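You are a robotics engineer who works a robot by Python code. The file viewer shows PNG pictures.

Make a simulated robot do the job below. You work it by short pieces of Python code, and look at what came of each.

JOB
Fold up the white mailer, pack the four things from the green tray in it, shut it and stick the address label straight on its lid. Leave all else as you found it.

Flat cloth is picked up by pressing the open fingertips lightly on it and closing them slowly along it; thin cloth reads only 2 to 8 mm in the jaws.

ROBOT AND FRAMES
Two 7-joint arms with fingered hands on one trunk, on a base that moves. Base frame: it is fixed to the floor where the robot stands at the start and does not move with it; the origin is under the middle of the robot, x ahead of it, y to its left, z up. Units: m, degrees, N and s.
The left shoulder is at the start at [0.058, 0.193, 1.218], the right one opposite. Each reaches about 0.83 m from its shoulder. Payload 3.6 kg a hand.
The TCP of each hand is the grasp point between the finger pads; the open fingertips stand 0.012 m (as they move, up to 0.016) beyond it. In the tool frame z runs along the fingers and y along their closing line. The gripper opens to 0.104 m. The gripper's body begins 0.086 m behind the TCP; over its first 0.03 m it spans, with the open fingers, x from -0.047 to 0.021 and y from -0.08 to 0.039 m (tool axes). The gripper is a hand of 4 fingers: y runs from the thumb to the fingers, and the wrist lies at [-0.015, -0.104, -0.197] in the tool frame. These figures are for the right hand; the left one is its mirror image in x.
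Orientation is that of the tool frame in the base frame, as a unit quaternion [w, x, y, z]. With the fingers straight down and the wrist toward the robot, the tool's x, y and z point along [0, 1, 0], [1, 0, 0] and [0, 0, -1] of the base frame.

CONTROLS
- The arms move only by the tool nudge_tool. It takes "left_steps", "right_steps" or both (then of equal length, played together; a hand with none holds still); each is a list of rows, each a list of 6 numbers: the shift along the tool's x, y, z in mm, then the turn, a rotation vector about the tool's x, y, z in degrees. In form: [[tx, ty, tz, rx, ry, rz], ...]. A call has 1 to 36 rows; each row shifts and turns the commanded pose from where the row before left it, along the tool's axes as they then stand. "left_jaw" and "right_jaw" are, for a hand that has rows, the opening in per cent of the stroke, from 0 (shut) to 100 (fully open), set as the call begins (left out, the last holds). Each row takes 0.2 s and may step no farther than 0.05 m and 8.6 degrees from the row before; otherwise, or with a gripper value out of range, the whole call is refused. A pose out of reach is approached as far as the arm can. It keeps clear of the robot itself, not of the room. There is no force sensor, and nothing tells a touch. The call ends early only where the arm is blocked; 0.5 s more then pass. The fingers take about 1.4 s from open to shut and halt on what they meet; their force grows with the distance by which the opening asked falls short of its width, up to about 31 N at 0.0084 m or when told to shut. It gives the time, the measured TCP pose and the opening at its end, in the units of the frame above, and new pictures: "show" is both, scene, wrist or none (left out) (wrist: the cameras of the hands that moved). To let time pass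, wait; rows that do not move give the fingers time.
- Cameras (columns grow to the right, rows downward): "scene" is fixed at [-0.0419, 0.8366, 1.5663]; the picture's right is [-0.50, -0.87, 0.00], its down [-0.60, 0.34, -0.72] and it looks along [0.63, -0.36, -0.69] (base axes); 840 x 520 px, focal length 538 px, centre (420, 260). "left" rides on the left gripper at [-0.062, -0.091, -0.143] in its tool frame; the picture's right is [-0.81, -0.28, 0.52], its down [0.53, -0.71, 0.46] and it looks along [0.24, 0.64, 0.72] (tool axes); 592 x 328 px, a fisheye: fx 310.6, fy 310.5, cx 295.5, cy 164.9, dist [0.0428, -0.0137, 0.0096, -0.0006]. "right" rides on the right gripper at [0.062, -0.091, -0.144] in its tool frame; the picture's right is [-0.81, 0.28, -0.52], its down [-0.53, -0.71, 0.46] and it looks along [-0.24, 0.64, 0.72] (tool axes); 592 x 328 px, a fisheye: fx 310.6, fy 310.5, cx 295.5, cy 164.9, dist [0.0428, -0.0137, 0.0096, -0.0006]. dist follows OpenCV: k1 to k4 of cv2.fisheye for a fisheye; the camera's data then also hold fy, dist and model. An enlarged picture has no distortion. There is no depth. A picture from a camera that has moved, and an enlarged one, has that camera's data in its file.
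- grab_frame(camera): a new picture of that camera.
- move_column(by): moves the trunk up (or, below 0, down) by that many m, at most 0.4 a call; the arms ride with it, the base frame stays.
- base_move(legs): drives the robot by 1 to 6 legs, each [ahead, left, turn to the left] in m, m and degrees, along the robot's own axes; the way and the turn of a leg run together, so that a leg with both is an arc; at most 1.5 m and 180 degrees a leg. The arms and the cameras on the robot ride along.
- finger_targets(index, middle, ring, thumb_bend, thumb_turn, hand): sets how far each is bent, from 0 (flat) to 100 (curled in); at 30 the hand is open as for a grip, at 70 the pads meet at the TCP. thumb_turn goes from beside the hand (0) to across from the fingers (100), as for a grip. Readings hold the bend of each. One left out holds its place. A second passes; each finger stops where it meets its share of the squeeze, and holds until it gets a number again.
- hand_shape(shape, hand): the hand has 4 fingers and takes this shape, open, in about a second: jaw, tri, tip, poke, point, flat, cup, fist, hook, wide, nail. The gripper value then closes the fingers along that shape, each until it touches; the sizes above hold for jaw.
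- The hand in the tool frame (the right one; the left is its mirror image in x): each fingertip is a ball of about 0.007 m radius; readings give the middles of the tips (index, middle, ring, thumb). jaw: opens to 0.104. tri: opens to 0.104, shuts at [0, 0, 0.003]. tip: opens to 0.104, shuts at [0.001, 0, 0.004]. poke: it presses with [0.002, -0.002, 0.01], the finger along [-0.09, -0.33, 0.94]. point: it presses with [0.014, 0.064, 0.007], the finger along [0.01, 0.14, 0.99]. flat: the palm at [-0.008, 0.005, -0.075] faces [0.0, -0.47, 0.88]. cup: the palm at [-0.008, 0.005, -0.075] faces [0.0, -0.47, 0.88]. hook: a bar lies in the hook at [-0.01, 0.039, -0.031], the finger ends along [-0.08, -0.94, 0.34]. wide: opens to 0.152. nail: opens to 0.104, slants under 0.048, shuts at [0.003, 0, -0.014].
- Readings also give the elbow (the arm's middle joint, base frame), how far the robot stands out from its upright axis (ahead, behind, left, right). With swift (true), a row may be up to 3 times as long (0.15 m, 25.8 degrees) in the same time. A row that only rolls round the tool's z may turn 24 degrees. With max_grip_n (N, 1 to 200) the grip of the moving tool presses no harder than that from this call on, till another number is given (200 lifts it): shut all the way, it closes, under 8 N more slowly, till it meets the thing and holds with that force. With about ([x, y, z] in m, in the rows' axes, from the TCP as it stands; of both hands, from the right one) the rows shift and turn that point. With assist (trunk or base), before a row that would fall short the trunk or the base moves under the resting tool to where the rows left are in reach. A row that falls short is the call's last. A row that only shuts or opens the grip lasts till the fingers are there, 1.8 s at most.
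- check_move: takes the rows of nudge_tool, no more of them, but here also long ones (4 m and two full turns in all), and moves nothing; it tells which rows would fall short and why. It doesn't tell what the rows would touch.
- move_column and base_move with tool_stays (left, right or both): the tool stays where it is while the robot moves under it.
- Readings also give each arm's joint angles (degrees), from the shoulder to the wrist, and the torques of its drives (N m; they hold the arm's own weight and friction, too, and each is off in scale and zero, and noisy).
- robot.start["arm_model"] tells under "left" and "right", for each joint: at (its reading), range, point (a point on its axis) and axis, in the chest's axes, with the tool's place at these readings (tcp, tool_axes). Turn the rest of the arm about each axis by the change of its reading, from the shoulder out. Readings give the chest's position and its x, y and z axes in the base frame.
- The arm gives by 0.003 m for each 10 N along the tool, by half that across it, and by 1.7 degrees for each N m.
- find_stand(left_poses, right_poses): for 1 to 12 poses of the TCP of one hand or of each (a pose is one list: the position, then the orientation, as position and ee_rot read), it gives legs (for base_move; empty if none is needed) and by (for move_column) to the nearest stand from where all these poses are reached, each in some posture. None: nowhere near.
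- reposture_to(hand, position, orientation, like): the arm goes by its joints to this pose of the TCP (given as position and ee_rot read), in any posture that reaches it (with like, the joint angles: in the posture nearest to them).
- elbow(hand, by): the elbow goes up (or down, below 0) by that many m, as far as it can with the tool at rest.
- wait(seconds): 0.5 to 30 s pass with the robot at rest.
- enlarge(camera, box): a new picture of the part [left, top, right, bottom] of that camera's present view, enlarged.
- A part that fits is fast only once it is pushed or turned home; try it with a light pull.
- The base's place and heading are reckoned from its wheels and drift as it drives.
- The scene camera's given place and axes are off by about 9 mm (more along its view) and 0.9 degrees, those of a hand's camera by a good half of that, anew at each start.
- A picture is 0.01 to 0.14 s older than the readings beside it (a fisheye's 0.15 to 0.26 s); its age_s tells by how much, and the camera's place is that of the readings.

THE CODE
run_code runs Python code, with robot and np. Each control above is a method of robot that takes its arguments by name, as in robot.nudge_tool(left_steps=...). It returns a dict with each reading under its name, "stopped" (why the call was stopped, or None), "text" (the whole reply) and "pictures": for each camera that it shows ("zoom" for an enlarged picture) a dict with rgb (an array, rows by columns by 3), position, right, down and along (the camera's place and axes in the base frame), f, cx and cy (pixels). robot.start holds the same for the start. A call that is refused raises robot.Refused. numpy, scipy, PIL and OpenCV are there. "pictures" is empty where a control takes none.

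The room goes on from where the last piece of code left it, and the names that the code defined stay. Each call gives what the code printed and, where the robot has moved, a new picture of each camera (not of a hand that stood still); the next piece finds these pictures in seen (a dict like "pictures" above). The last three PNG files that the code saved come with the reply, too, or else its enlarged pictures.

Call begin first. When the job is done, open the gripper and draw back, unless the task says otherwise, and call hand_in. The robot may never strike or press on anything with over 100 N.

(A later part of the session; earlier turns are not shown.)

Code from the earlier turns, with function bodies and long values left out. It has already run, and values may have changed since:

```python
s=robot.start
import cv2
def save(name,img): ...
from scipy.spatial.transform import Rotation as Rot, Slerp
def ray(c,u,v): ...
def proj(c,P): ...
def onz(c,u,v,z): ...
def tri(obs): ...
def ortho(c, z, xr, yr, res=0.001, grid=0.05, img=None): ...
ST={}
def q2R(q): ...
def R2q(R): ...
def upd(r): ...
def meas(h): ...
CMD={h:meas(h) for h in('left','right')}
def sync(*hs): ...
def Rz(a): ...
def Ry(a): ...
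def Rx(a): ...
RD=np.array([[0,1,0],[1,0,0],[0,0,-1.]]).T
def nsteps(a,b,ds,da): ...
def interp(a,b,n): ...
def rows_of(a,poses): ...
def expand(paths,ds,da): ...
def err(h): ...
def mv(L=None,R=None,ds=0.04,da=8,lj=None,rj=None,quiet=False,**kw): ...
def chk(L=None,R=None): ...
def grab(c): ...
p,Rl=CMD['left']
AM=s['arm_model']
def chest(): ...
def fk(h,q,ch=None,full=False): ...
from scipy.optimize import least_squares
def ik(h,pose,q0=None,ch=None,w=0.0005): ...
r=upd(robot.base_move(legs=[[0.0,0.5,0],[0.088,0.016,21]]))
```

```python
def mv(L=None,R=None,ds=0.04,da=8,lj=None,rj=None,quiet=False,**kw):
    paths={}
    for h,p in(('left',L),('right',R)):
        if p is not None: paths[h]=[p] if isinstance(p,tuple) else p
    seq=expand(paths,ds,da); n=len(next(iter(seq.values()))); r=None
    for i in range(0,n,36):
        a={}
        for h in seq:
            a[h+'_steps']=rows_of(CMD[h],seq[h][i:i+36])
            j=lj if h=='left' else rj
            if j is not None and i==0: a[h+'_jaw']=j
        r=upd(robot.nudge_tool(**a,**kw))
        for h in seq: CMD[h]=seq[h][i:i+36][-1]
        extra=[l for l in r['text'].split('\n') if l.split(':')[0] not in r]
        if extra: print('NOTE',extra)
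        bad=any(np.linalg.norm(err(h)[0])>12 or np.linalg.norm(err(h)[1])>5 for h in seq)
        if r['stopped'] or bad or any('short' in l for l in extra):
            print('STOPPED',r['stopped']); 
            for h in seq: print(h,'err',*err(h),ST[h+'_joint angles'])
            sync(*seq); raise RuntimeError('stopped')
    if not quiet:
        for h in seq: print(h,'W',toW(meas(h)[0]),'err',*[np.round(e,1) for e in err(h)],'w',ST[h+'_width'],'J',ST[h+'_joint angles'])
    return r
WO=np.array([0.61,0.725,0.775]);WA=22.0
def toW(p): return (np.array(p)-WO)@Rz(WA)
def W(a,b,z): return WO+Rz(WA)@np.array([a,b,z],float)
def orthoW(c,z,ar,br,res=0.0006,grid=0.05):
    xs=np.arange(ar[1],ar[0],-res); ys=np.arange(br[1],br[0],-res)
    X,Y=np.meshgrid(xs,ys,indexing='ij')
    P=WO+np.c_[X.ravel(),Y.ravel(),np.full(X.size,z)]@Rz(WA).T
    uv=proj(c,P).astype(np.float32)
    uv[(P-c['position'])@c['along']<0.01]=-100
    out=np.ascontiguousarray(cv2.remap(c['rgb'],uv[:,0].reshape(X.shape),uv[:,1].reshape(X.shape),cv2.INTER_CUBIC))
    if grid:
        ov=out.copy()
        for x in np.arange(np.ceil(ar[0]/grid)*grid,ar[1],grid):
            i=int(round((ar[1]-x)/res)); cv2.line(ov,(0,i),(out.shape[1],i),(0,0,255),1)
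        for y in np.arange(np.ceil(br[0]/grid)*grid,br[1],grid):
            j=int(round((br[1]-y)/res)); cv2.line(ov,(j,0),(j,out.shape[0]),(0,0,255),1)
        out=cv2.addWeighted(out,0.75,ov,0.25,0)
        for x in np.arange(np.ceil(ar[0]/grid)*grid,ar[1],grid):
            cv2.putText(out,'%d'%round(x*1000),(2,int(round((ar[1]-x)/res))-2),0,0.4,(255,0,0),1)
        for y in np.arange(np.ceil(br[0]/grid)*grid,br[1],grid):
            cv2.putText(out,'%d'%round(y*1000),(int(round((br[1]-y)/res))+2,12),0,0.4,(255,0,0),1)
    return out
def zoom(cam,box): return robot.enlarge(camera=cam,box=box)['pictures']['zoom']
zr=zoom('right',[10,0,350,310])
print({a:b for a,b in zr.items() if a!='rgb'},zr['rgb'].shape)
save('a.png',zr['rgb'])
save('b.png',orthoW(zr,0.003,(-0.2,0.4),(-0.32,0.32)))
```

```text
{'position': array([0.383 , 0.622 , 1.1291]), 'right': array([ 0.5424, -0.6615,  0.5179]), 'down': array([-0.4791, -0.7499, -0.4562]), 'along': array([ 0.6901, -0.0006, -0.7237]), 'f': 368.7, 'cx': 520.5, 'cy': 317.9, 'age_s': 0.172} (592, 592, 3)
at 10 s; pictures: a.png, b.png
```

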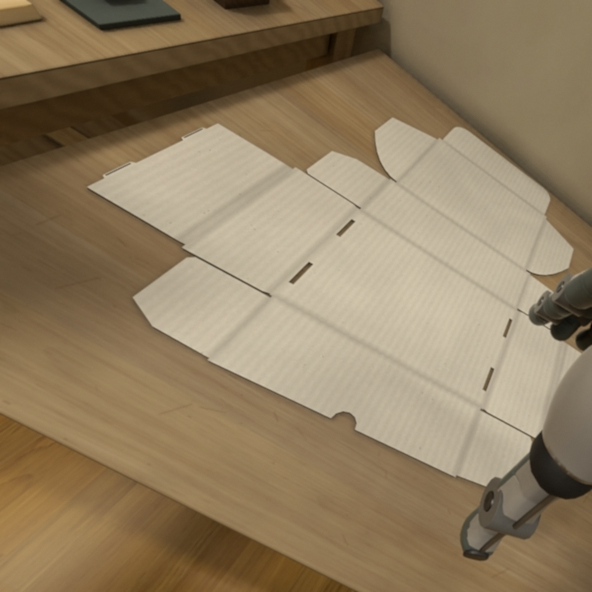

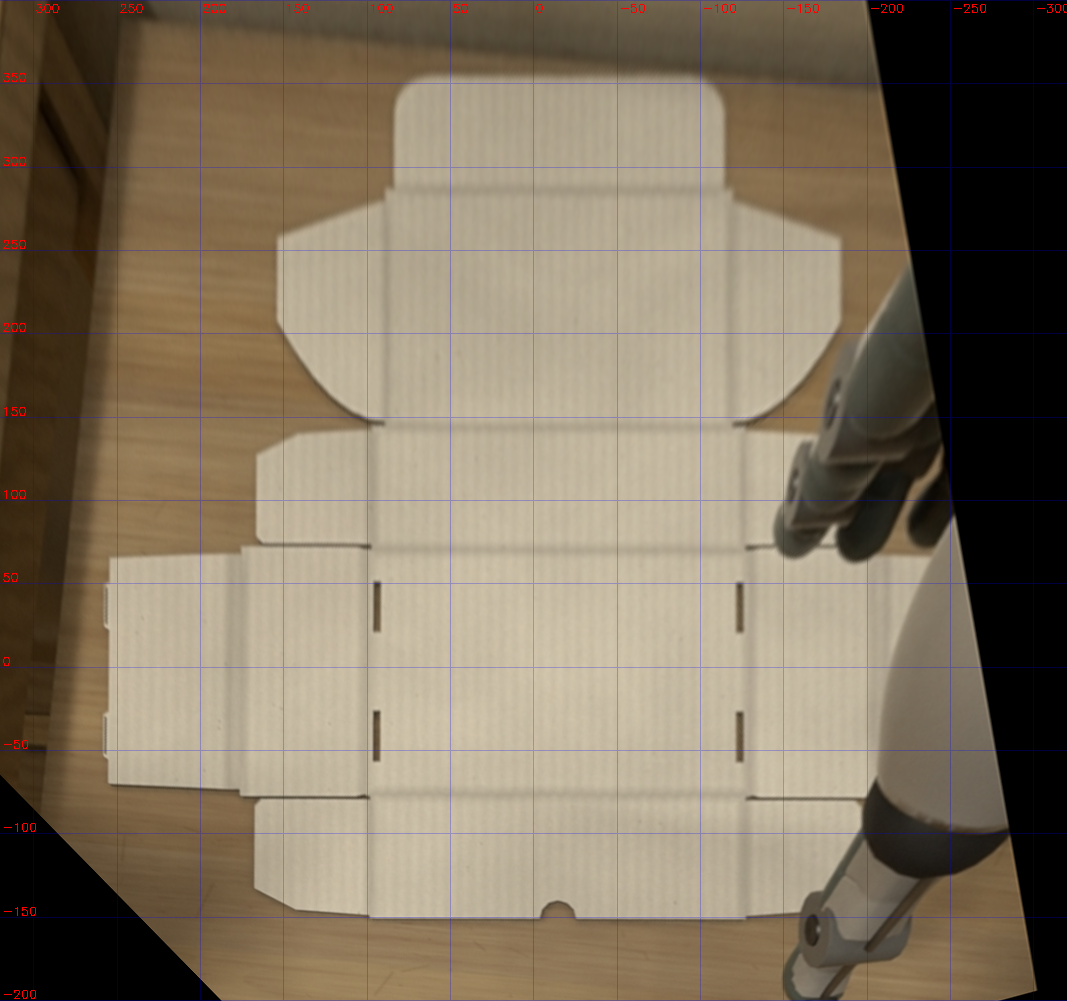

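```python
def ori(yaw=0,pitch=0,roll=0,side=0): return Rz(WA+yaw)@Rx(side)@Ry(-pitch)@RD@Rz(roll)
CAMP={'right':np.array([0.062,-0.091,-0.144]),'left':np.array([-0.062,-0.091,-0.143])}
def look(h,tw,dist,R):
    d=np.array([0.115 if h=='right' else -0.115,0.47,0.875])
    return (W(*tw)-R@(CAMP[h]+d*dist),R)
r=upd(robot.move_column(by=0.07));sync();print(r['text'])
for h,sg in(('right',1),('left',-1)):
    for yaw,pitch,dist in [(0,0,.36),(30,0,.36),(60,0,.36),(90,0,.36),(45,-20,.36),(45,25,.36),(0,25,.4),(70,20,.33),(20,-15,.3)]:
        ps=look(h,(0,0,0),dist,ori(sg*yaw,pitch)); q,e=ik(h,ps)
        print(h,yaw,pitch,toW(ps[0]),np.round(q),round(e,4),toW(fk(h,q,full=True)[2][3]))
```

```text
time: 11.7
left_position: [0.2687, 1.089, 1.106]
left_ee_rot: [0.0, 0.328, 0.945, -0.003]
left_width: 0.1036
left_shape: jaw
left_bend: [30.0, 30.0, 30.0, 30.0, 97.0]
left_fingertips: [[-0.0056, 0.058, 0.003], [0.0105, 0.0583, 0.0034], [0.0279, 0.0596, -0.0002], [0.0003, -0.0592, 0.0018]]
left_joint angles: [8.3, 57.9, 29.4, 123.1, 45.3, -99.2, 38.0]
left_joint torques: [6.45, 11.85, 4.96, 2.96, -0.41, 0.48, 0.06]
left_elbow: [-0.043, 0.9786, 1.1413]
right_position: [0.4882, 0.5976, 1.0531]
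right_ee_rot: [-0.002, 0.57, 0.822, 0.0]
right_width: 0.1037
right_shape: jaw
right_bend: [30.0, 30.0, 30.0, 30.0, 97.0]
right_fingertips: [[0.0063, 0.0586, 0.0032], [-0.0119, 0.0588, 0.0038], [-0.0278, 0.0596, 0.0], [0.0006, -0.0594, 0.0024]]
right_joint angles: [29.1, -10.5, -16.5, 132.4, -16.6, -115.1, 5.5]
right_joint torques: [9.38, -3.34, -0.32, 4.0, -0.16, 0.49, -0.06]
right_elbow: [0.2601, 0.4587, 1.0115]
trunk travel left (down, up): [-0.517, 0.019]
robot x, y, heading: [0.0838, 0.5316, 20.5]
stands out: [0.477, 0.26, 0.537, 0.26]
chest position: [0.0874, 0.5287, 1.2986]
chest axes: [[0.916, 0.3453, -0.204], [-0.3529, 0.9357, -0.0005], [0.1907, 0.0724, 0.979]]
right 0 0 [-0.0782 -0.1034  0.171 ] [ 27.  -6.  -9. 109.  -7. -88.   5.] 0.0001 [-0.4339 -0.1477  0.2275]
right 30 0 [-0.016  -0.1286  0.171 ] [ 41.   3.  -2.  89.  21. -84. -26.] 0.0 [-0.3677 -0.1967  0.2605]
right 60 0 [ 0.0504 -0.1194  0.171 ] [ 65.   4.  -4.  46.  39. -80. -62.] 0.0 [-0.2779 -0.2076  0.3549]
right 90 0 [ 0.1034 -0.0782  0.171 ] [ 77.   1. -10.  24.  44. -84. -90.] 0.0658 [-0.2471 -0.1841  0.4165]
right 45 -20 [ 0.0625 -0.0837  0.1874] [ 83.  -6.  -8.  16.  16. -74. -40.] 0.005 [-0.2394 -0.1482  0.4484]
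right 45 25 [-0.0281 -0.1743  0.1219] [ 29.  16.   3.  80.  67. -62. -62.] 0.0001 [-0.4299 -0.271   0.2421]
right 0 25 [-0.175  -0.108   0.1457] [ -9.   4. -15. 129. -18. -48.  18.] 0.0 [-0.6272 -0.192   0.218 ]
right 70 20 [ 0.0564 -0.1373  0.1141] [  75.    9.   -3.    5.   68.  -71. -104.] 0.0225 [-0.2567 -0.2356  0.4053]
right 20 -15 [ 0.0164 -0.0967  0.1274] [ 54.  -4.  -6.  60.   6. -81. -14.] 0.0001 [-0.3111 -0.1579  0.3099]
left 0 0 [-0.0782  0.1034  0.172 ] [ 42.  26. -42. 110.  14. -87.  47.] 0.0 [-0.3673  0.3234  0.2815]
left 30 0 [-0.016   0.1286  0.172 ] [ 49.  30. -37.  92.  42. -69.   5.] 0.0 [-0.3419  0.3403  0.3115]
left 60 0 [0.0504 0.1194 0.172 ] [ 67.  19. -38.  52.  67. -68. -47.] 0.0 [-0.271   0.2819  0.3669]
left 90 0 [0.1034 0.0782 0.172 ] [ 81.   5. -43.  19.  76. -78. -87.] 0.0658 [-0.2334  0.2052  0.4309]
left 45 -20 [0.0628 0.0835 0.1884] [ 86.  -2. -45.  16.  52. -71. -33.] 0.0002 [-0.23    0.1673  0.4538]
left 45 25 [-0.0284  0.1746  0.1228] [ 31.  38. -27.  85.  84. -36. -48.] 0.0 [-0.4212  0.3869  0.2898]
left 0 25 [-0.1754  0.108   0.1466] [  1.  23. -34. 129. -31. -61.  49.] 0.0001 [-0.5646  0.3134  0.2266]
left 70 20 [0.0563 0.1376 0.115 ] [ 68.  14. -29.  20.  93. -67. -95.] 0.0099 [-0.2635  0.2633  0.3719]
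left 20 -15 [0.0167 0.0966 0.1284] [ 62.  14. -44.  63.  37. -74.  11.] 0.0002 [-0.2838  0.2577  0.3379]
at 12 s; pictures: scene, right, left
```

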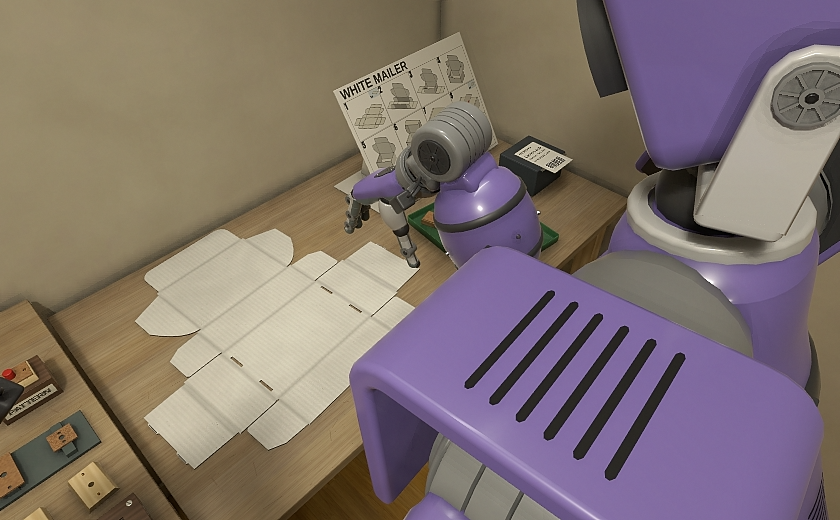

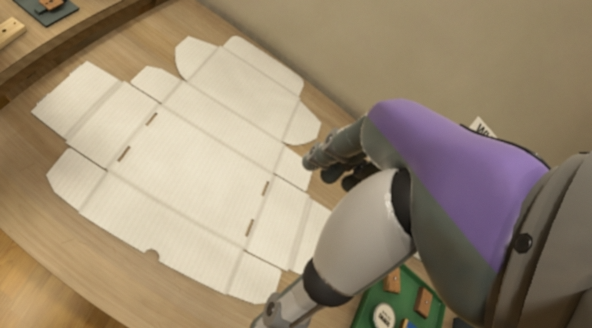

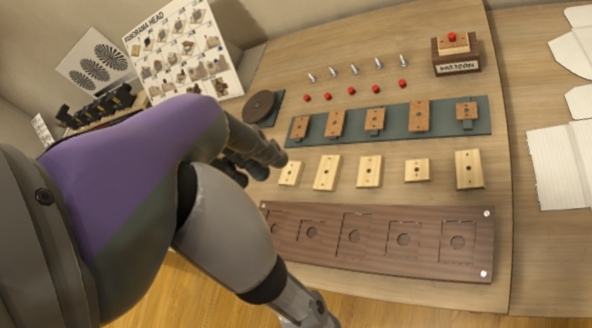

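```python
VIEWS=[]
def snap(h,box=None):
    robot.wait(seconds=0.5)
    box=box or ([10,0,338,328] if h=='right' else [254,0,582,328])
    z=zoom(h,box); z['hand']=h; z['tcp']=meas(h); return z
for yaw,pitch,dist in [(0,0,.36),(30,0,.36),(60,0,.34),(45,25,.36),(0,25,.4),(15,-15,.3)]:
    mv(R=look('right',(0,0,0),dist,ori(yaw,pitch)))
    VIEWS.append(snap('right'))
PARK={'right':(W(-0.17,-0.30,0.2),ori(0,10)),'left':(W(-0.17,0.30,0.2),ori(0,10))}
mv(R=PARK['right'])
mv(L=PARK['left'])
for yaw,pitch,dist in [(0,0,.36),(30,0,.36),(60,0,.34),(45,25,.36),(0,25,.4),(15,-15,.3)]:
    mv(L=look('left',(0,0,0),dist,ori(-yaw,pitch)))
    VIEWS.append(snap('left'))
mv(L=PARK['left'])
O=[orthoW(v,0.003,(-0.2,0.38),(-0.32,0.3),res=0.0018) for v in VIEWS]
save('a.png',np.vstack([np.hstack(O[i:i+4]) for i in(0,4,8)]))
```

```text
right W [-0.075  -0.1039  0.1745] err [3.2 0.8 3.5] [-0.5  0.1 -0.1] w 0.1037 J [32.4, 11.9, -23.1, 108.6, 4.8, -89.1, 24.3]
right W [-0.0161 -0.1304  0.1724] err [ 0.6 -1.6  1.4] [-0.2 -0.2  0.1] w 0.1037 J [44.1, 19.1, -21.2, 88.5, 35.6, -76.0, -9.9]
right W [ 0.0544 -0.1129  0.1577] err [ 2.2 -2.1  4.2] [-0.4 -0.2  0.3] w 0.1037 J [67.9, 10.1, -25.3, 39.5, 56.9, -70.9, -58.8]
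right W [-0.027  -0.1778  0.1266] err [ 2.3 -2.8  4.7] [-0.4 -0.3  0.1] w 0.1038 J [29.2, 22.8, -5.3, 80.2, 72.6, -55.9, -58.9]
right W [-0.1737 -0.1108  0.1477] err [ 2.3 -2.1  2. ] [-0.2 -0.2  0.2] w 0.1038 J [-7.0, 10.5, -18.8, 129.5, -20.5, -50.5, 25.7]
right W [ 0.0126 -0.098   0.128 ] err [4.4 1.6 0.6] [-0.2 -0.2 -0. ] w 0.1038 J [56.8, 8.5, -30.5, 62.9, 24.4, -78.6, 6.3]
right W [-0.1693 -0.2996  0.2013] err [0.5 0.6 1.3] [-0.2 -0.3  0.1] w 0.1038 J [-1.8, 41.3, 8.8, 130.0, 30.4, -67.1, 19.7]
left W [-0.1689  0.2943  0.1983] err [ 3.1 -4.9 -1.7] [ 0.2 -0.   0. ] w 0.1036 J [-3.4, 41.0, 6.2, 134.0, 24.5, -69.2, 26.3]
left W [-0.0756  0.0998  0.1732] err [ 3.7 -2.4  1.2] [0.1 0.2 0.4] w 0.1036 J [33.7, 13.9, -28.3, 109.1, 3.8, -90.0, 32.2]
left W [-0.0155  0.1277  0.173 ] err [ 0.8 -0.7  1. ] [0.3 0.1 0. ] w 0.1036 J [44.3, 21.9, -26.0, 91.4, 35.0, -74.8, -2.2]
left W [0.0536 0.1091 0.156 ] err [ 0.8 -0.8  1.5] [ 0.2 -0.1 -0.2] w 0.1036 J [65.1, 12.9, -29.6, 47.1, 58.9, -69.4, -51.5]
left W [-0.0272  0.173   0.1269] err [ 1.7 -1.1  4.1] [ 0.1 -0.1  0.1] w 0.1036 J [26.4, 26.6, -10.3, 85.4, 72.4, -48.7, -51.9]
left W [-0.1731  0.1061  0.1477] err [ 2.9 -0.9  1.1] [0.1 0.2 0.2] w 0.1037 J [-5.5, 11.1, -24.7, 128.7, -29.2, -54.6, 34.5]
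left W [0.0108 0.0973 0.1324] err [2.6 0.6 4. ] [-0.1 -0.1  0.3] w 0.1037 J [55.7, 9.0, -30.7, 65.9, 23.6, -80.2, 10.5]
left W [-0.1735  0.2988  0.2024] err [-2.8 -2.4  2.4] [-0.  -0.2  0.3] w 0.1037 J [-5.0, 43.8, 6.8, 134.5, 25.2, -67.8, 29.0]
at 46 s; pictures: scene, right, left, a.png
```

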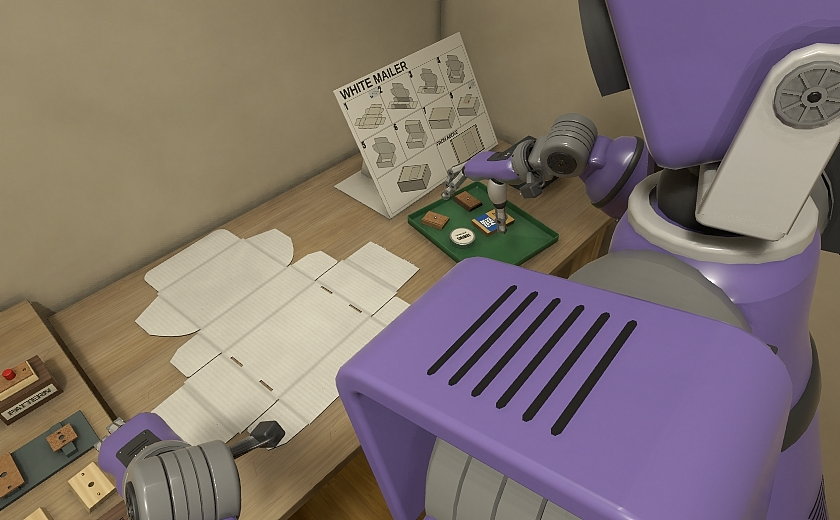

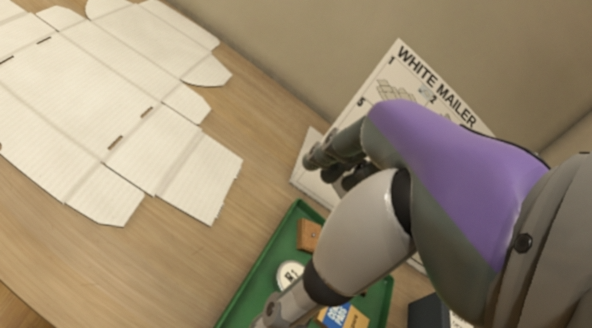

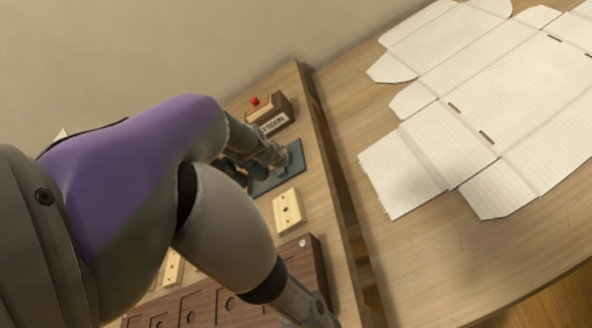

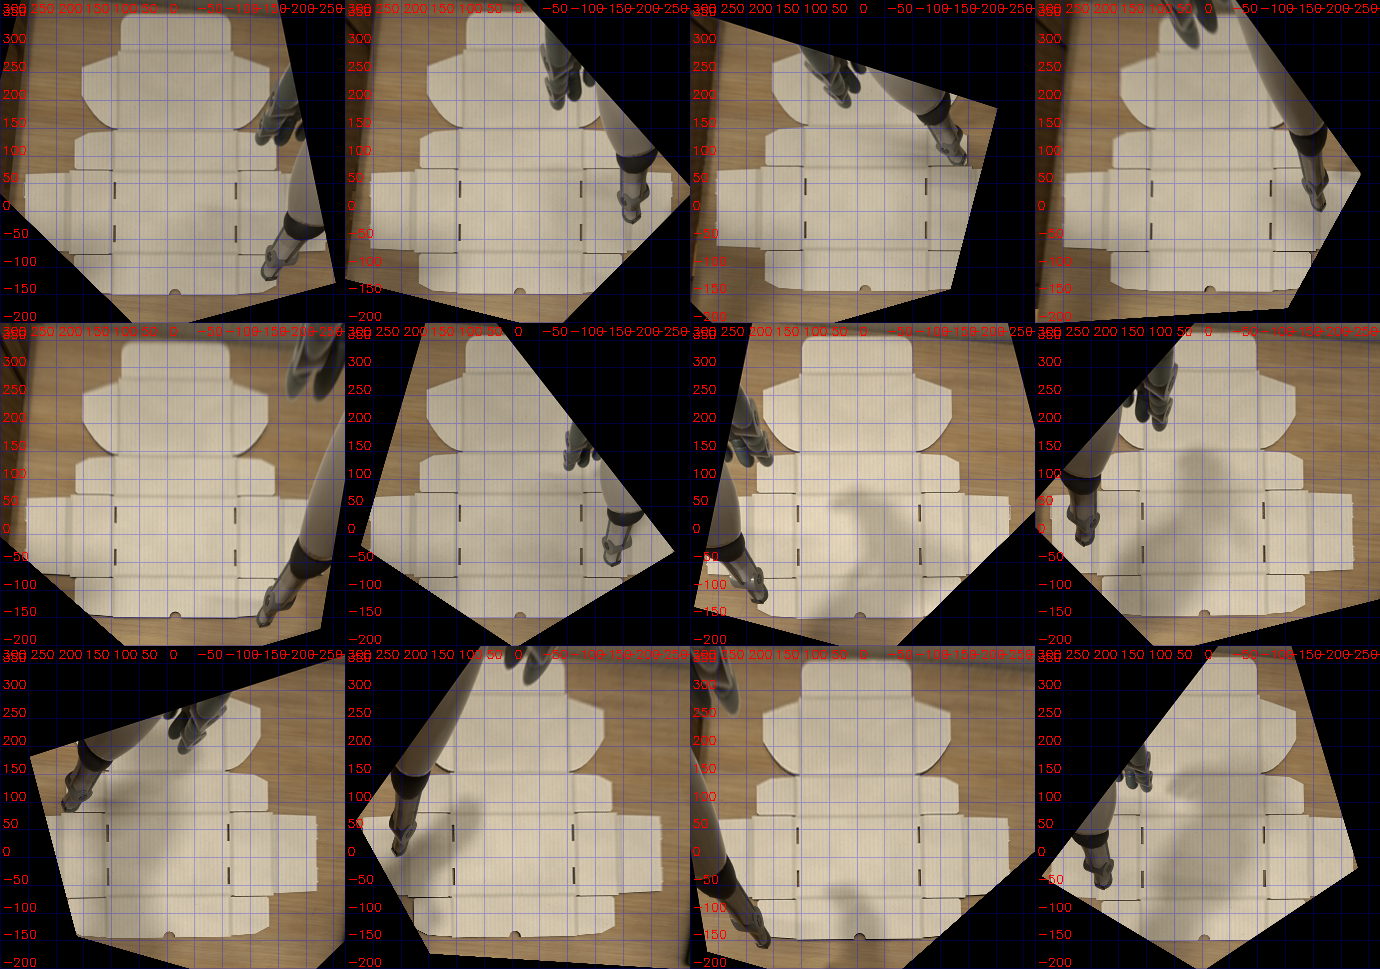

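```python
AR=(-0.2,0.38);BR=(-0.32,0.30);RES=0.0005
def prep(v):
    g=cv2.cvtColor(orthoW(v,0.003,AR,BR,res=RES,grid=0),cv2.COLOR_RGB2GRAY).astype(np.float32)
    return g
G=[prep(v) for v in VIEWS]
ref=cv2.cvtColor(orthoW(zr,0.003,AR,BR,res=RES,grid=0),cv2.COLOR_RGB2GRAY).astype(np.float32)
feats=[(36,94),(-41,94),(36,-124),(-41,-124),(-143,-14),(-78,98),(72,98),(146,88),(146,-120),(-78,-128),(-133,167),(127,166),(258,153),(258,-184),(65,254),(-70,255),(286,85),(286,-116),(-78,170),(72,170)]
obs=[]
def pix(a,b): return (AR[1]-a/1000)/RES,(BR[1]-b/1000)/RES
for fi,(a,b) in enumerate(feats):
    i,j=[int(round(x)) for x in pix(a,b)];hw=40;sw=70
    T=ref[i-hw:i+hw+1,j-hw:j+hw+1]
    for vi,g in enumerate(G):
        if min(i,j)<sw: continue
        S=g[i-sw:i+sw+1,j-sw:j+sw+1]
        m=cv2.matchTemplate(S,T,cv2.TM_CCOEFF_NORMED);_,mx,_,loc=cv2.minMaxLoc(m)
        if mx>0.85 and S.min()>0:
            ii=i+loc[1]-(sw-hw);jj=j+loc[0]-(sw-hw)
            P=W(AR[1]-ii*RES,BR[1]-jj*RES,0.003);obs.append((vi,fi,proj(VIEWS[vi],P)[0]))
print(len(obs))
def corr(c,x):
    # x: mount correction in camera axes (3 shift, 3 rot)
    M=np.array([c['right'],c['down'],c['along']]).T
    M2=M@Rot.from_rotvec(x[3:6]).as_matrix()
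    d=dict(c);d['position']=np.array(c['position'])+M@x[:3];d['right'],d['down'],d['along']=M2.T
    return d
nf=len(feats)
def resid(x):
    cs=[corr(v,x[0:6] if v['hand']=='right' else x[6:12]) for v in VIEWS]
    F=x[13:].reshape(-1,2);o=[]
    for vi,fi,uv in obs: o+=list(proj(cs[vi],W(F[fi,0],F[fi,1],x[12]))[0]-uv)
    pri=np.r_[x[0:3]/0.004,x[3:6]/0.008,x[6:9]/0.004,x[9:12]/0.008]
    return np.r_[o,pri,(F-np.array(feats)/1000).ravel()*1]
x0=np.r_[np.zeros(12),0.003,np.array(feats).ravel()/1000]
sol=least_squares(resid,x0,loss='soft_l1',x_scale=0.01)
x=sol.x;print(x[:13]);print(np.round(x[13:].reshape(-1,2)*1000,1).T)
rr=resid(x)[:2*len(obs)].reshape(-1,2);print(rr.std(),resid(x0)[:2*len(obs)].std())
for vi in range(12): 
    k=[n for n,o in enumerate(obs) if o[0]==vi];print(vi,len(k),rr[k].mean(0),rr[k].std(0))
```

```text
166
[-0.0022 -0.0054 -0.0021  0.0106  0.003  -0.0029  0.0019 -0.0047 -0.002   0.0072 -0.0007  0.0005  0.0074]
[[  41.1  -36.4   42.6  -34.9 -138.2  -73.6   77.5  152.4  153.7  -71.8 -129.3  132.2  265.7  266.1   69.4  -66.7  294.2  294.7  -74.1   76.8]
 [ 101.   100.2 -117.4 -117.7   -8.6  104.1  105.3   96.  -112.8 -122.   169.   173.7  162.3 -177.1  260.7  261.6   93.9 -108.6  176.4  177.3]]
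1.2165045156107077 8.099814748418469
0 16 [-1.0318  0.2363] [0.3934 0.392 ]
1 17 [0.7554 0.6588] [0.4822 0.3732]
2 15 [-0.4624  0.0536] [0.2953 0.6922]
3 18 [ 0.5976 -0.1703] [0.3926 0.5588]
4 17 [-0.0365 -0.5212] [0.2472 0.2893]
5 9 [ 0.0484 -0.1957] [0.3167 0.2348]
6 14 [-0.8095 -0.3478] [1.0508 0.3846]
7 13 [0.3384 0.9835] [0.3834 2.1059]
8 9 [-0.8901 -0.9125] [0.772  0.2132]
9 11 [0.3061 0.012 ] [0.6943 0.4989]
10 19 [-0.7841  0.8939] [3.1493 1.7738]
11 8 [ 0.4184 -0.2664] [0.18   0.2291]
at 46 s; pictures: none, as the robot has not moved
```

```python
CAL={'right':x[0:6].copy(),'left':x[6:12].copy()}
WO=W(0.003,-0.0085,0.0074-0.003);WA=22.4
print(WO)
def zoom(cam,box):
    z=robot.enlarge(camera=cam,box=[int(b) for b in box])['pictures']['zoom']
    return corr(z,CAL[cam]) if cam in CAL else z
def grab(cam):
    z=robot.grab_frame(camera=cam)['pictures'][cam]
    return corr(z,CAL[cam]) if cam in CAL else z
VC=[corr(v,CAL[v['hand']]) for v in VIEWS]
save('a.png',orthoW(VC[1],0.003,(-0.17,0.37),(-0.29,0.29),res=0.0005,grid=0.025))
r=upd(robot.hand_shape(shape='nail',hand='right'));print(r['text'])
```

```text
[0.616  0.7182 0.7794]
time: 46.5
left_position: [0.3368, 0.9366, 0.9778]
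left_ee_rot: [0.046, 0.555, 0.827, 0.074]
left_width: 0.1037
left_shape: jaw
left_bend: [30.0, 30.0, 30.0, 30.0, 97.0]
left_fingertips: [[-0.0056, 0.058, 0.003], [0.0105, 0.0583, 0.0034], [0.0279, 0.0596, -0.0002], [0.0003, -0.0592, 0.0018]]
left_joint angles: [-4.7, 43.8, 6.5, 134.6, 24.9, -68.2, 29.0]
left_joint torques: [4.54, 7.17, 4.68, 4.65, -0.28, 0.69, 0.01]
left_elbow: [-0.0694, 0.907, 1.0746]
right_position: [0.5651, 0.3829, 0.976]
right_ee_rot: [0.052, 0.556, 0.827, 0.072]
right_width: 0.0981
right_shape: nail
right_bend: [31.0, 90.0, 93.0, 30.0, 97.0]
right_fingertips: [[0.0009, 0.0578, 0.0019], [-0.0091, -0.0028, -0.0423], [-0.0259, -0.0064, -0.0519], [0.0006, -0.0594, 0.0024]]
right_joint angles: [-1.7, 41.4, 8.9, 130.0, 30.5, -67.2, 19.7]
right_joint torques: [4.96, 6.42, 4.13, 4.37, -0.22, 0.62, -0.03]
right_elbow: [0.223, 0.1491, 1.0621]
trunk travel left (down, up): [-0.517, 0.019]
robot x, y, heading: [0.0838, 0.5316, 20.5]
stands out: [0.463, 0.26, 0.488, 0.477]
chest position: [0.0872, 0.5285, 1.2994]
chest axes: [[0.9165, 0.3456, -0.2014], [-0.3529, 0.9357, 0.0], [0.1885, 0.0711, 0.9795]]
at 47 s; pictures: scene, right, a.png
```

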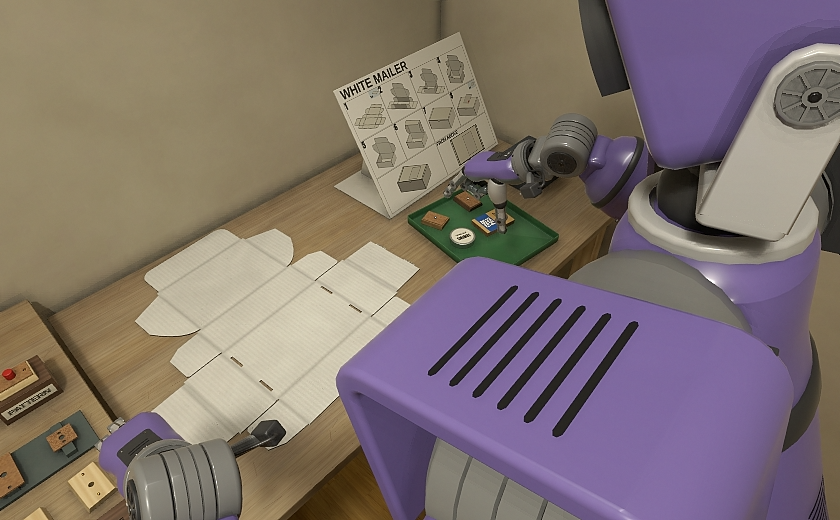

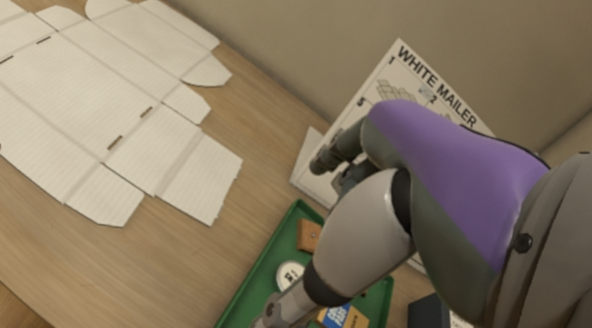

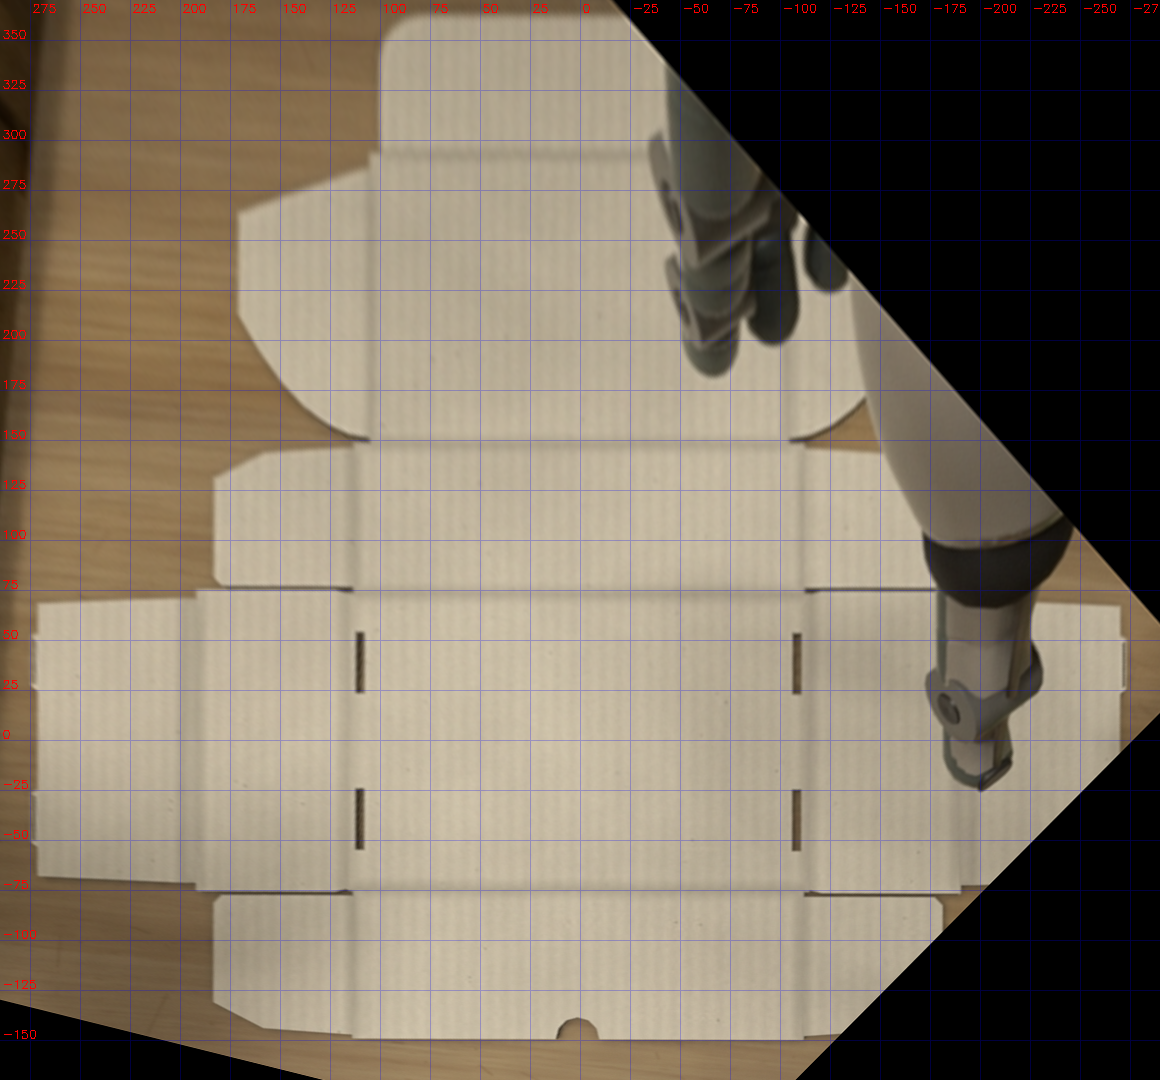

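```python
ps=(W(-0.03,-0.03,0.2),ori(38,0,0,44));print(ik('right',ps))
mv(R=ps)
def zs(P,half=0.06,cam='scene',c=None):
    c=c or grab(cam);uv=proj(c,P)[0];d=np.linalg.norm(np.array(P)-c['position']);h=half*c['f']/d
    Hh,Ww=c['rgb'].shape[:2]
    asp=Ww/Hh if cam=='scene' else 1
    box=[max(0,uv[0]-h*asp),max(0,uv[1]-h),min(Ww,uv[0]+h*asp),min(Hh,uv[1]+h)]
    return zoom(cam,box)
ims=[]
for j in(100,46,30,0):
    r=mv(R=CMD['right'],rj=j,quiet=True);upd(robot.wait(seconds=1));print(j,ST['right_width'],ST['right_fingertips'],ST['right_bend'])
    ims.append(zs(meas('right')[0]+meas('right')[1]@[0,0,-0.03],0.065)['rgb'])
save('a.png',np.vstack([np.hstack(ims[:2]),np.hstack(ims[2:])]))
```

```text
(array([ 58.3374,  14.5178, -23.9812,  55.0521,  79.5502, -79.1004, -16.3169]), 9.056549554133785e-05)
right W [-0.0292 -0.0314  0.1994] err [ 1.2 -1.  -0.6] [-0.  -0.2  0.4] w 0.0981 J [58.5, 13.1, -21.3, 53.7, 77.0, -80.7, -17.6]
100 0.0981 [[0.0009, 0.0578, 0.0019], [-0.0087, -0.004, -0.0472], [-0.0254, -0.0066, -0.0552], [0.0005, -0.0605, 0.0022]] [31.0, 93.0, 95.0, 30.0, 97.0]
46 0.0476 [[0.0016, 0.0304, -0.0143], [-0.0087, -0.004, -0.0472], [-0.0254, -0.0066, -0.0552], [0.0006, -0.0322, -0.0137]] [60.0, 93.0, 95.0, 38.0, 100.0]
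30 0.0324 [[0.0024, 0.0223, -0.0134], [-0.0087, -0.004, -0.0472], [-0.0254, -0.0066, -0.0552], [0.0027, -0.0241, -0.0144]] [70.0, 93.0, 95.0, 50.0, 100.0]
0 0.0001 [[0.0035, 0.0025, -0.0143], [-0.009, -0.0038, -0.0571], [-0.0253, -0.0049, -0.0641], [0.0029, -0.0056, -0.0154]] [77.0, 100.0, 100.0, 51.0, 100.0]
at 62 s; pictures: scene, right, a.png
```

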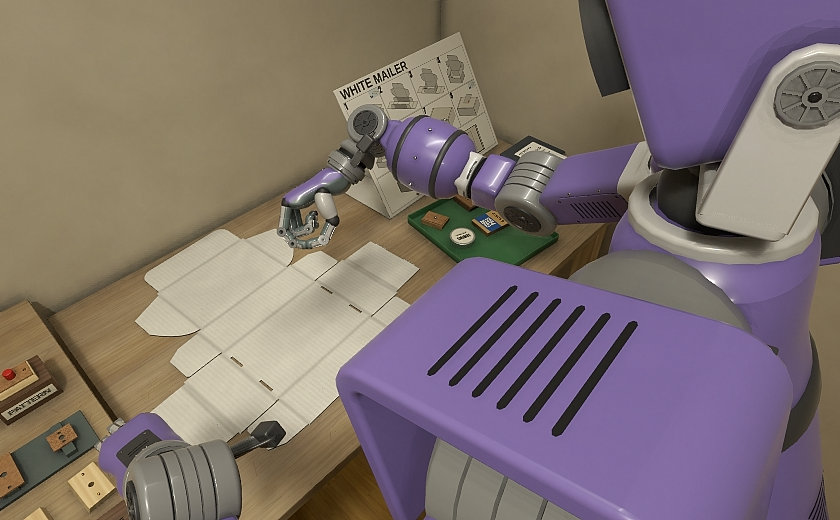

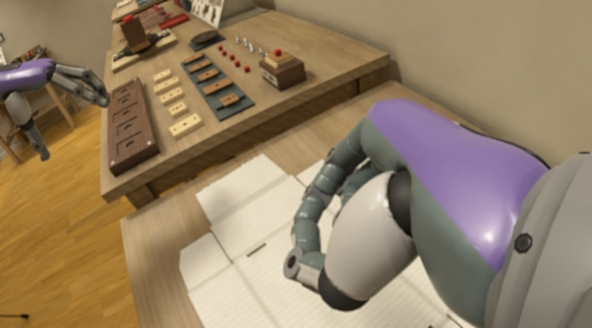

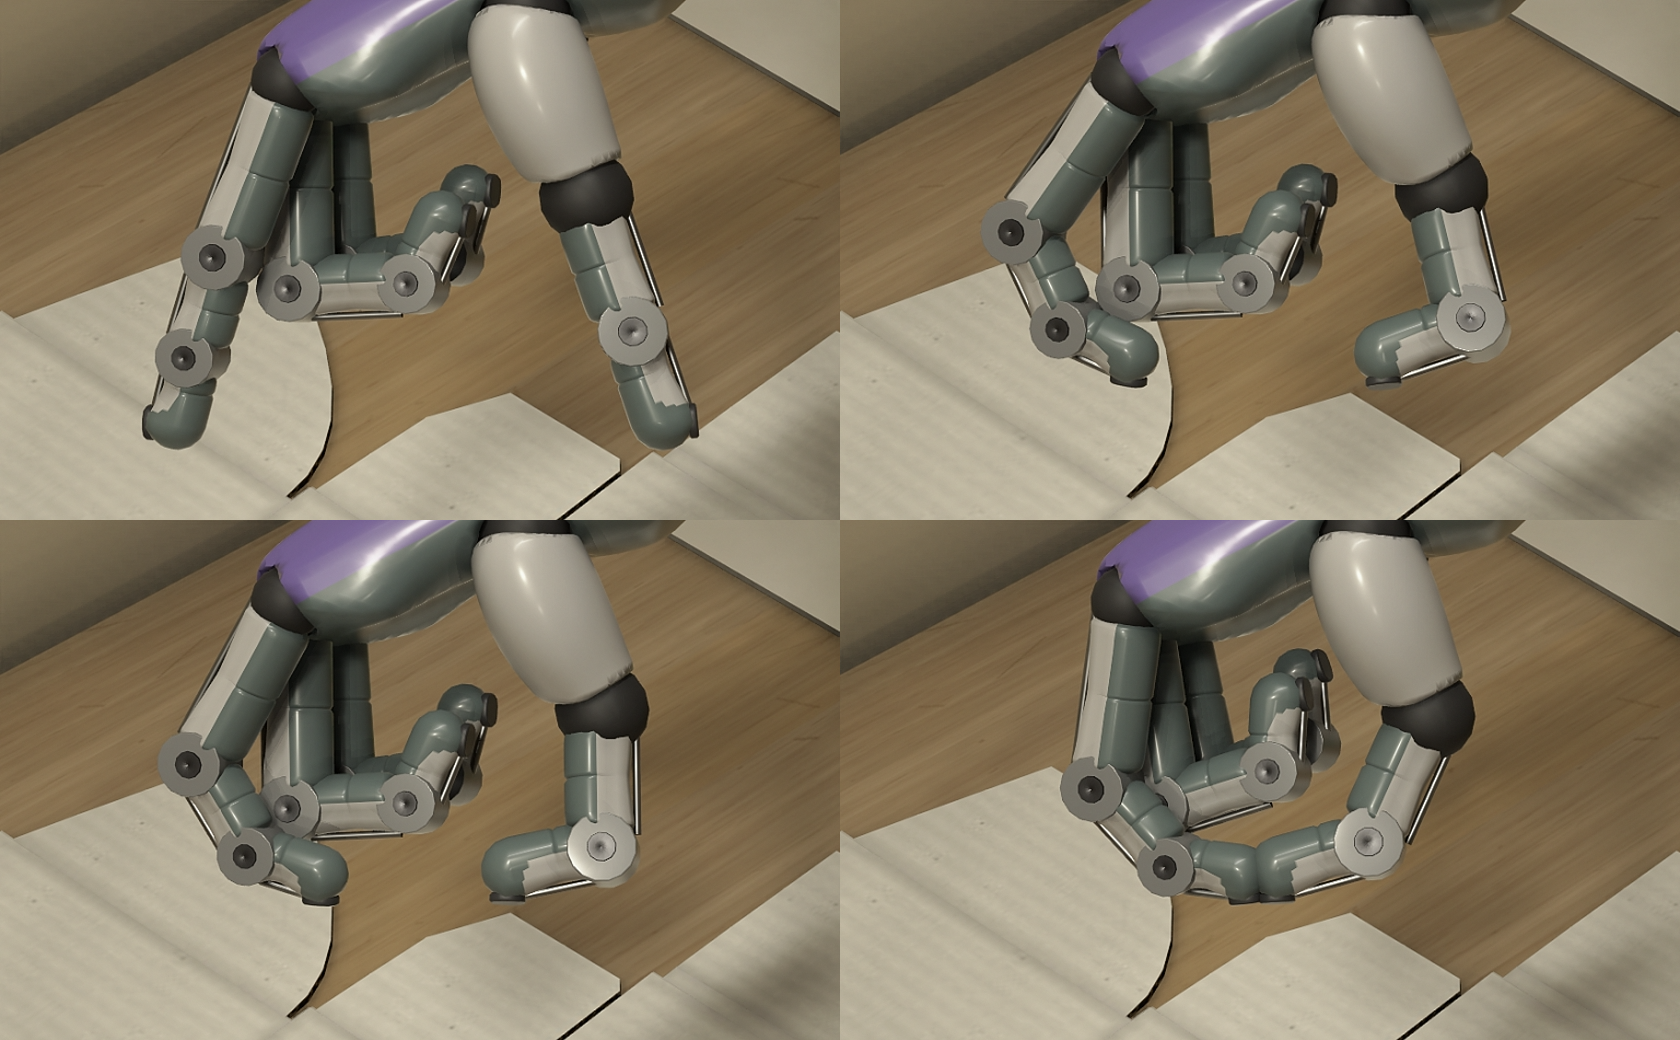

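```python
mv(R=(W(-0.12,-0.25,0.24),ori(20,10)),rj=100)
mv(L=(W(-0.10,0.20,0.24),ori(-20,10)))
upd(robot.hand_shape(shape='jaw',hand='right'))
r=upd(robot.move_column(by=-0.07));sync();print(ST['chest position'],ST['trunk travel left (down, up)'])
def tips(h):
    p,R=meas(h);return np.array([toW(p+R@np.array(t)) for t in ST[h+'_fingertips']])
mv(L=(W(0,0.03,0.05),ori(-30,0)))
for z in [0.03,0.024,0.020,0.017,0.015,0.013,0.011,0.009]:
    mv(L=(W(0,0.03,z),ori(-30,0)),quiet=True)
    print(z,toW(meas('left')[0]),tips('left')[:,2],ST['left_joint torques'],ST['left_width'])
```

```text
right W [-0.1183 -0.2517  0.2425] err [ 2.2 -0.9  2.5] [-0.3 -0.4  0.1] w 0.1032 J [19.5, 47.6, -1.9, 119.8, 51.5, -68.4, 3.4]
left W [-0.1012  0.1984  0.243 ] err [-0.5 -1.9  3. ] [0.4 0.1 0.2] w 0.1037 J [28.1, 40.2, -16.5, 125.4, 34.9, -76.0, 18.7]
[0.1239, 0.5425, 1.2258] [-0.447, 0.089]
left W [0.0015 0.0267 0.0472] err [ 2.7 -2.5 -2.8] [-0.1  0.1 -0.4] w 0.1037 J [57.4, 13.7, -40.0, 86.9, 25.0, -68.5, 11.0]
0.03 [0.0018 0.0265 0.0285] [0.0255 0.0251 0.0286 0.0267] [13.5, -1.27, 3.8, 5.71, -0.12, 0.69, 0.03] 0.1037
0.024 [-0.0003  0.0265  0.0238] [0.0208 0.0204 0.0239 0.022 ] [13.34, -0.45, 3.78, 5.95, -0.04, 0.72, -0.02] 0.1037
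0.02 [-0.0014  0.0255  0.0182] [0.0152 0.0148 0.0183 0.0164] [13.55, -1.26, 3.76, 5.84, -0.1, 0.68, 0.0] 0.1037
0.017 [0.0004 0.0265 0.0172] [0.0142 0.0138 0.0173 0.0154] [13.21, -0.58, 3.62, 5.83, -0.15, 0.6, 0.02] 0.1037
0.015 [-0.0014  0.0266  0.015 ] [0.0123 0.0118 0.0154 0.0129] [12.07, 0.01, 3.33, 5.02, -0.14, 0.39, 0.0] 0.1037
0.013 [-0.0011  0.0265  0.0145] [0.012  0.0116 0.0152 0.0122] [11.05, -0.54, 2.73, 3.77, -0.11, 0.15, -0.04] 0.1034
0.011 [-0.0018  0.0271  0.0135] [0.0116 0.0116 0.0148 0.0106] [9.52, 0.72, 2.22, 3.35, -0.06, -0.11, 0.0] 0.1033
0.009 [-0.0021  0.0274  0.0134] [0.0115 0.0109 0.0147 0.0105] [8.83, 1.31, 1.98, 2.6, -0.09, -0.49, -0.03] 0.1038
at 73 s; pictures: scene, right, left
```

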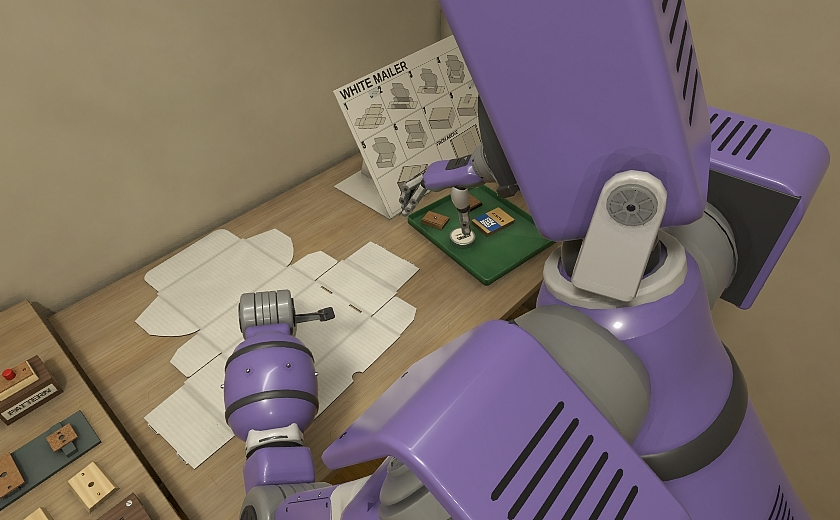

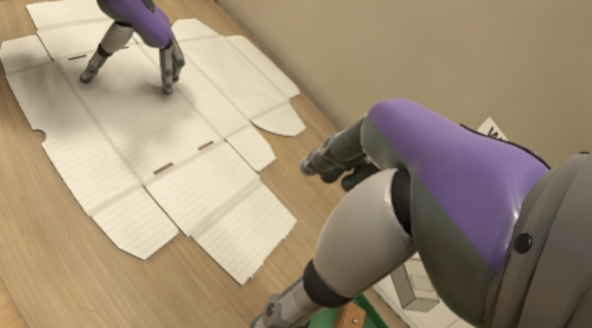

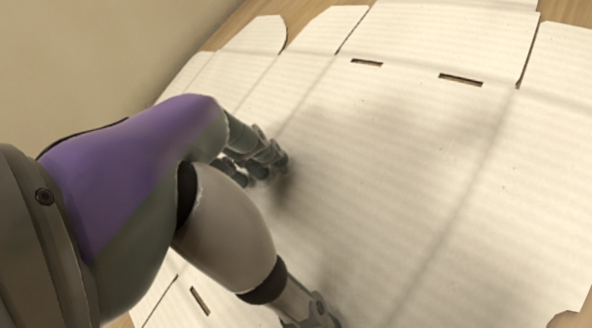

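```python
p0=np.array([0,0.03,0.009]);pt=np.array([-0.148,0,0])+Rz(-5.7)@p0
mv(L=(W(*pt),ori(-35.7,0)),ds=0.012)
print(ST['left_joint torques'],tips('left'))
c=zoom('right',[0,0,330,328])
save('a.png',orthoW(c,0.004,(-0.34,0.25),(-0.4,0.35),res=0.0008))
```

```text
left W [-0.1427  0.0271  0.0138] err [ 3.2 -1.7  4.8] [-0.  -1.5  0.1] w 0.1003 J [35.9, 23.0, -43.3, 114.2, 15.5, -68.8, 16.4]
[1.69, 2.05, -0.56, 2.38, 1.12, -1.28, -0.01] [[-0.0988 -0.0113  0.0122]
 [-0.0869  0.0015  0.0123]
 [-0.078   0.015   0.0156]
 [-0.1906  0.0619  0.0115]]
at 76 s; pictures: scene, left, a.png
```

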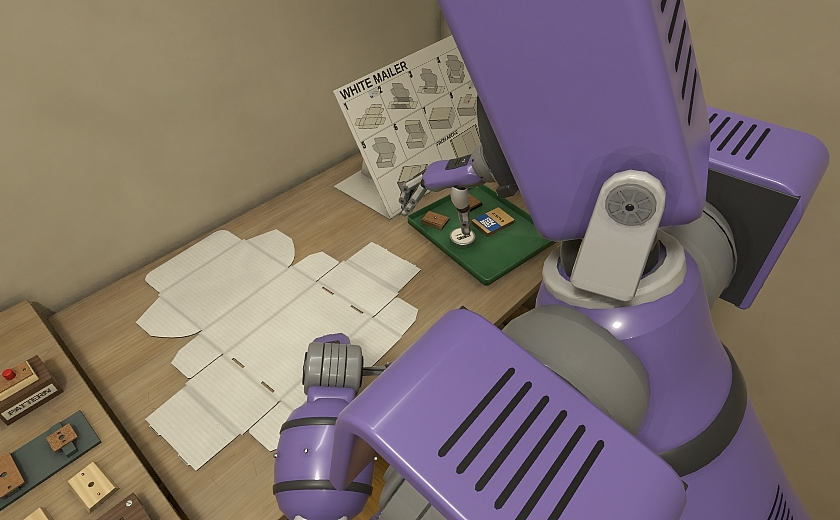

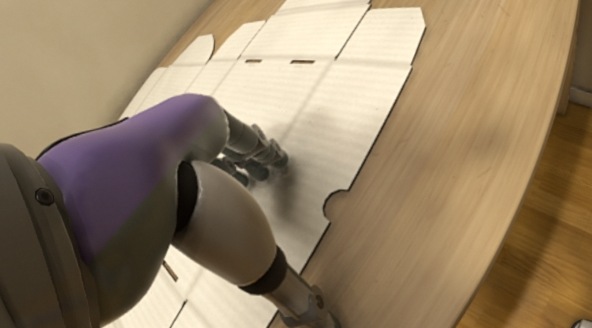

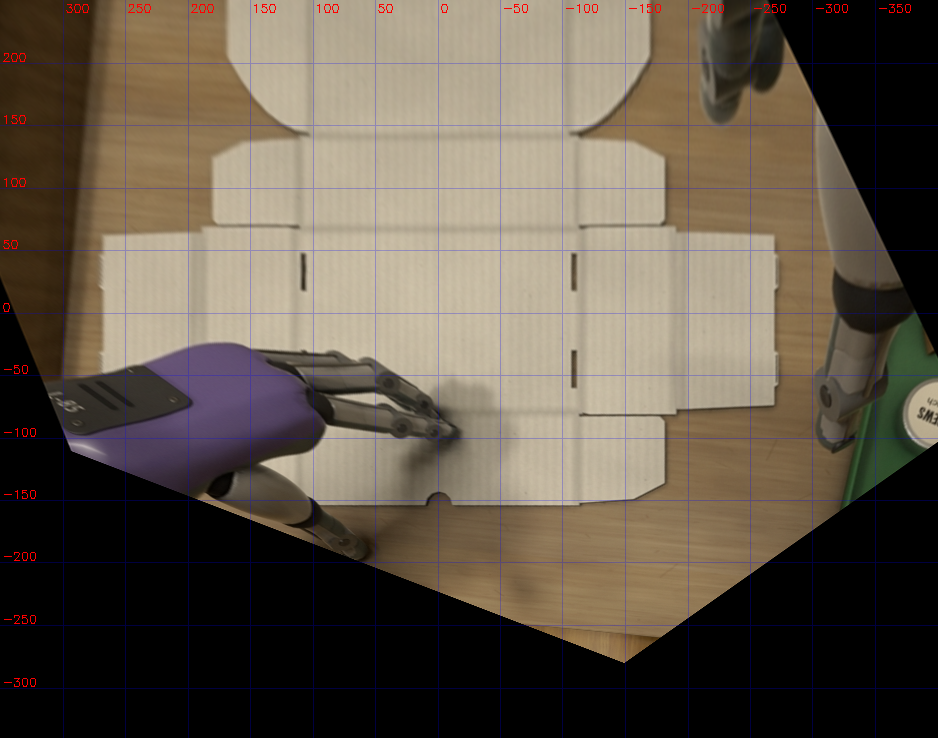

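```python
mv(L=(W(-0.144,0.03,0.04),ori(-35.7,0)))
WO=W(-0.005,-0.001,0.001)
# from here W z=0 is about the table top, card top about 0.0025
for yaw in(-50,-60,-70,-80):
    ps=(W(0.005,0.05,0.012),ori(yaw,0));print(yaw,ik('left',ps))
mv(L=[(W(0.005,0.05,0.04),ori(-60,0))])
upd(robot.hand_shape(shape='nail',hand='right'))
mv(R=(W(-0.14,-0.07,0.10),ori(0,0)),rj=44)
upd(robot.wait(seconds=1));print(ST['right_fingertips'],ST['right_bend'])
upd(robot.finger_targets(index=10,hand='right'));upd(robot.wait(seconds=1));print(ST['right_fingertips'],ST['right_bend'])
```

```text
left W [-0.1446  0.0295  0.0383] err [-0.4 -0.7 -1.7] [-0.   0.4 -0.3] w 0.0994 J [39.0, 23.4, -43.1, 117.5, 18.7, -75.2, 17.2]
-50 (array([ 60.2373,  19.5577, -43.8565,  78.183 ,  46.8758, -58.9227, -15.564 ]), 1.9386514263831342e-05)
-60 (array([ 63.5699,  19.9981, -46.0697,  73.455 ,  57.258 , -59.1394, -29.1855]), 3.2362226942726645e-06)
-70 (array([ 66.8218,  19.2393, -47.6363,  67.6949,  66.2301, -61.3307, -43.1879]), 2.7106023345628675e-06)
-80 (array([ 70.1594,  17.502 , -48.9087,  60.8924,  73.406 , -65.0816, -56.8433]), 0.00018031035324357189)
left W [0.006  0.0502 0.0407] err [0.9 0.6 0.7] [-0.4  0.6 -0.4] w 0.0994 J [64.4, 19.8, -42.9, 76.2, 56.8, -64.5, -28.3]
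right W [-0.1425 -0.0702  0.1003] err [-2.3 -1.1  0.3] [ 0.1 -0.1  0.3] w 0.0451 J [38.8, 24.9, -38.3, 131.1, 5.1, -97.8, 43.7]
[[0.0012, 0.0306, -0.0137], [-0.0092, -0.0037, -0.0473], [-0.0247, -0.0069, -0.0547], [0.0014, -0.0301, -0.0153]] [61.0, 93.0, 95.0, 40.0, 100.0]
[[0.0087, 0.0709, -0.0062], [-0.0092, -0.0037, -0.0473], [-0.0247, -0.0069, -0.0547], [0.0014, -0.0301, -0.0153]] [24.0, 93.0, 95.0, 40.0, 100.0]
at 85 s; pictures: scene, right, left
```

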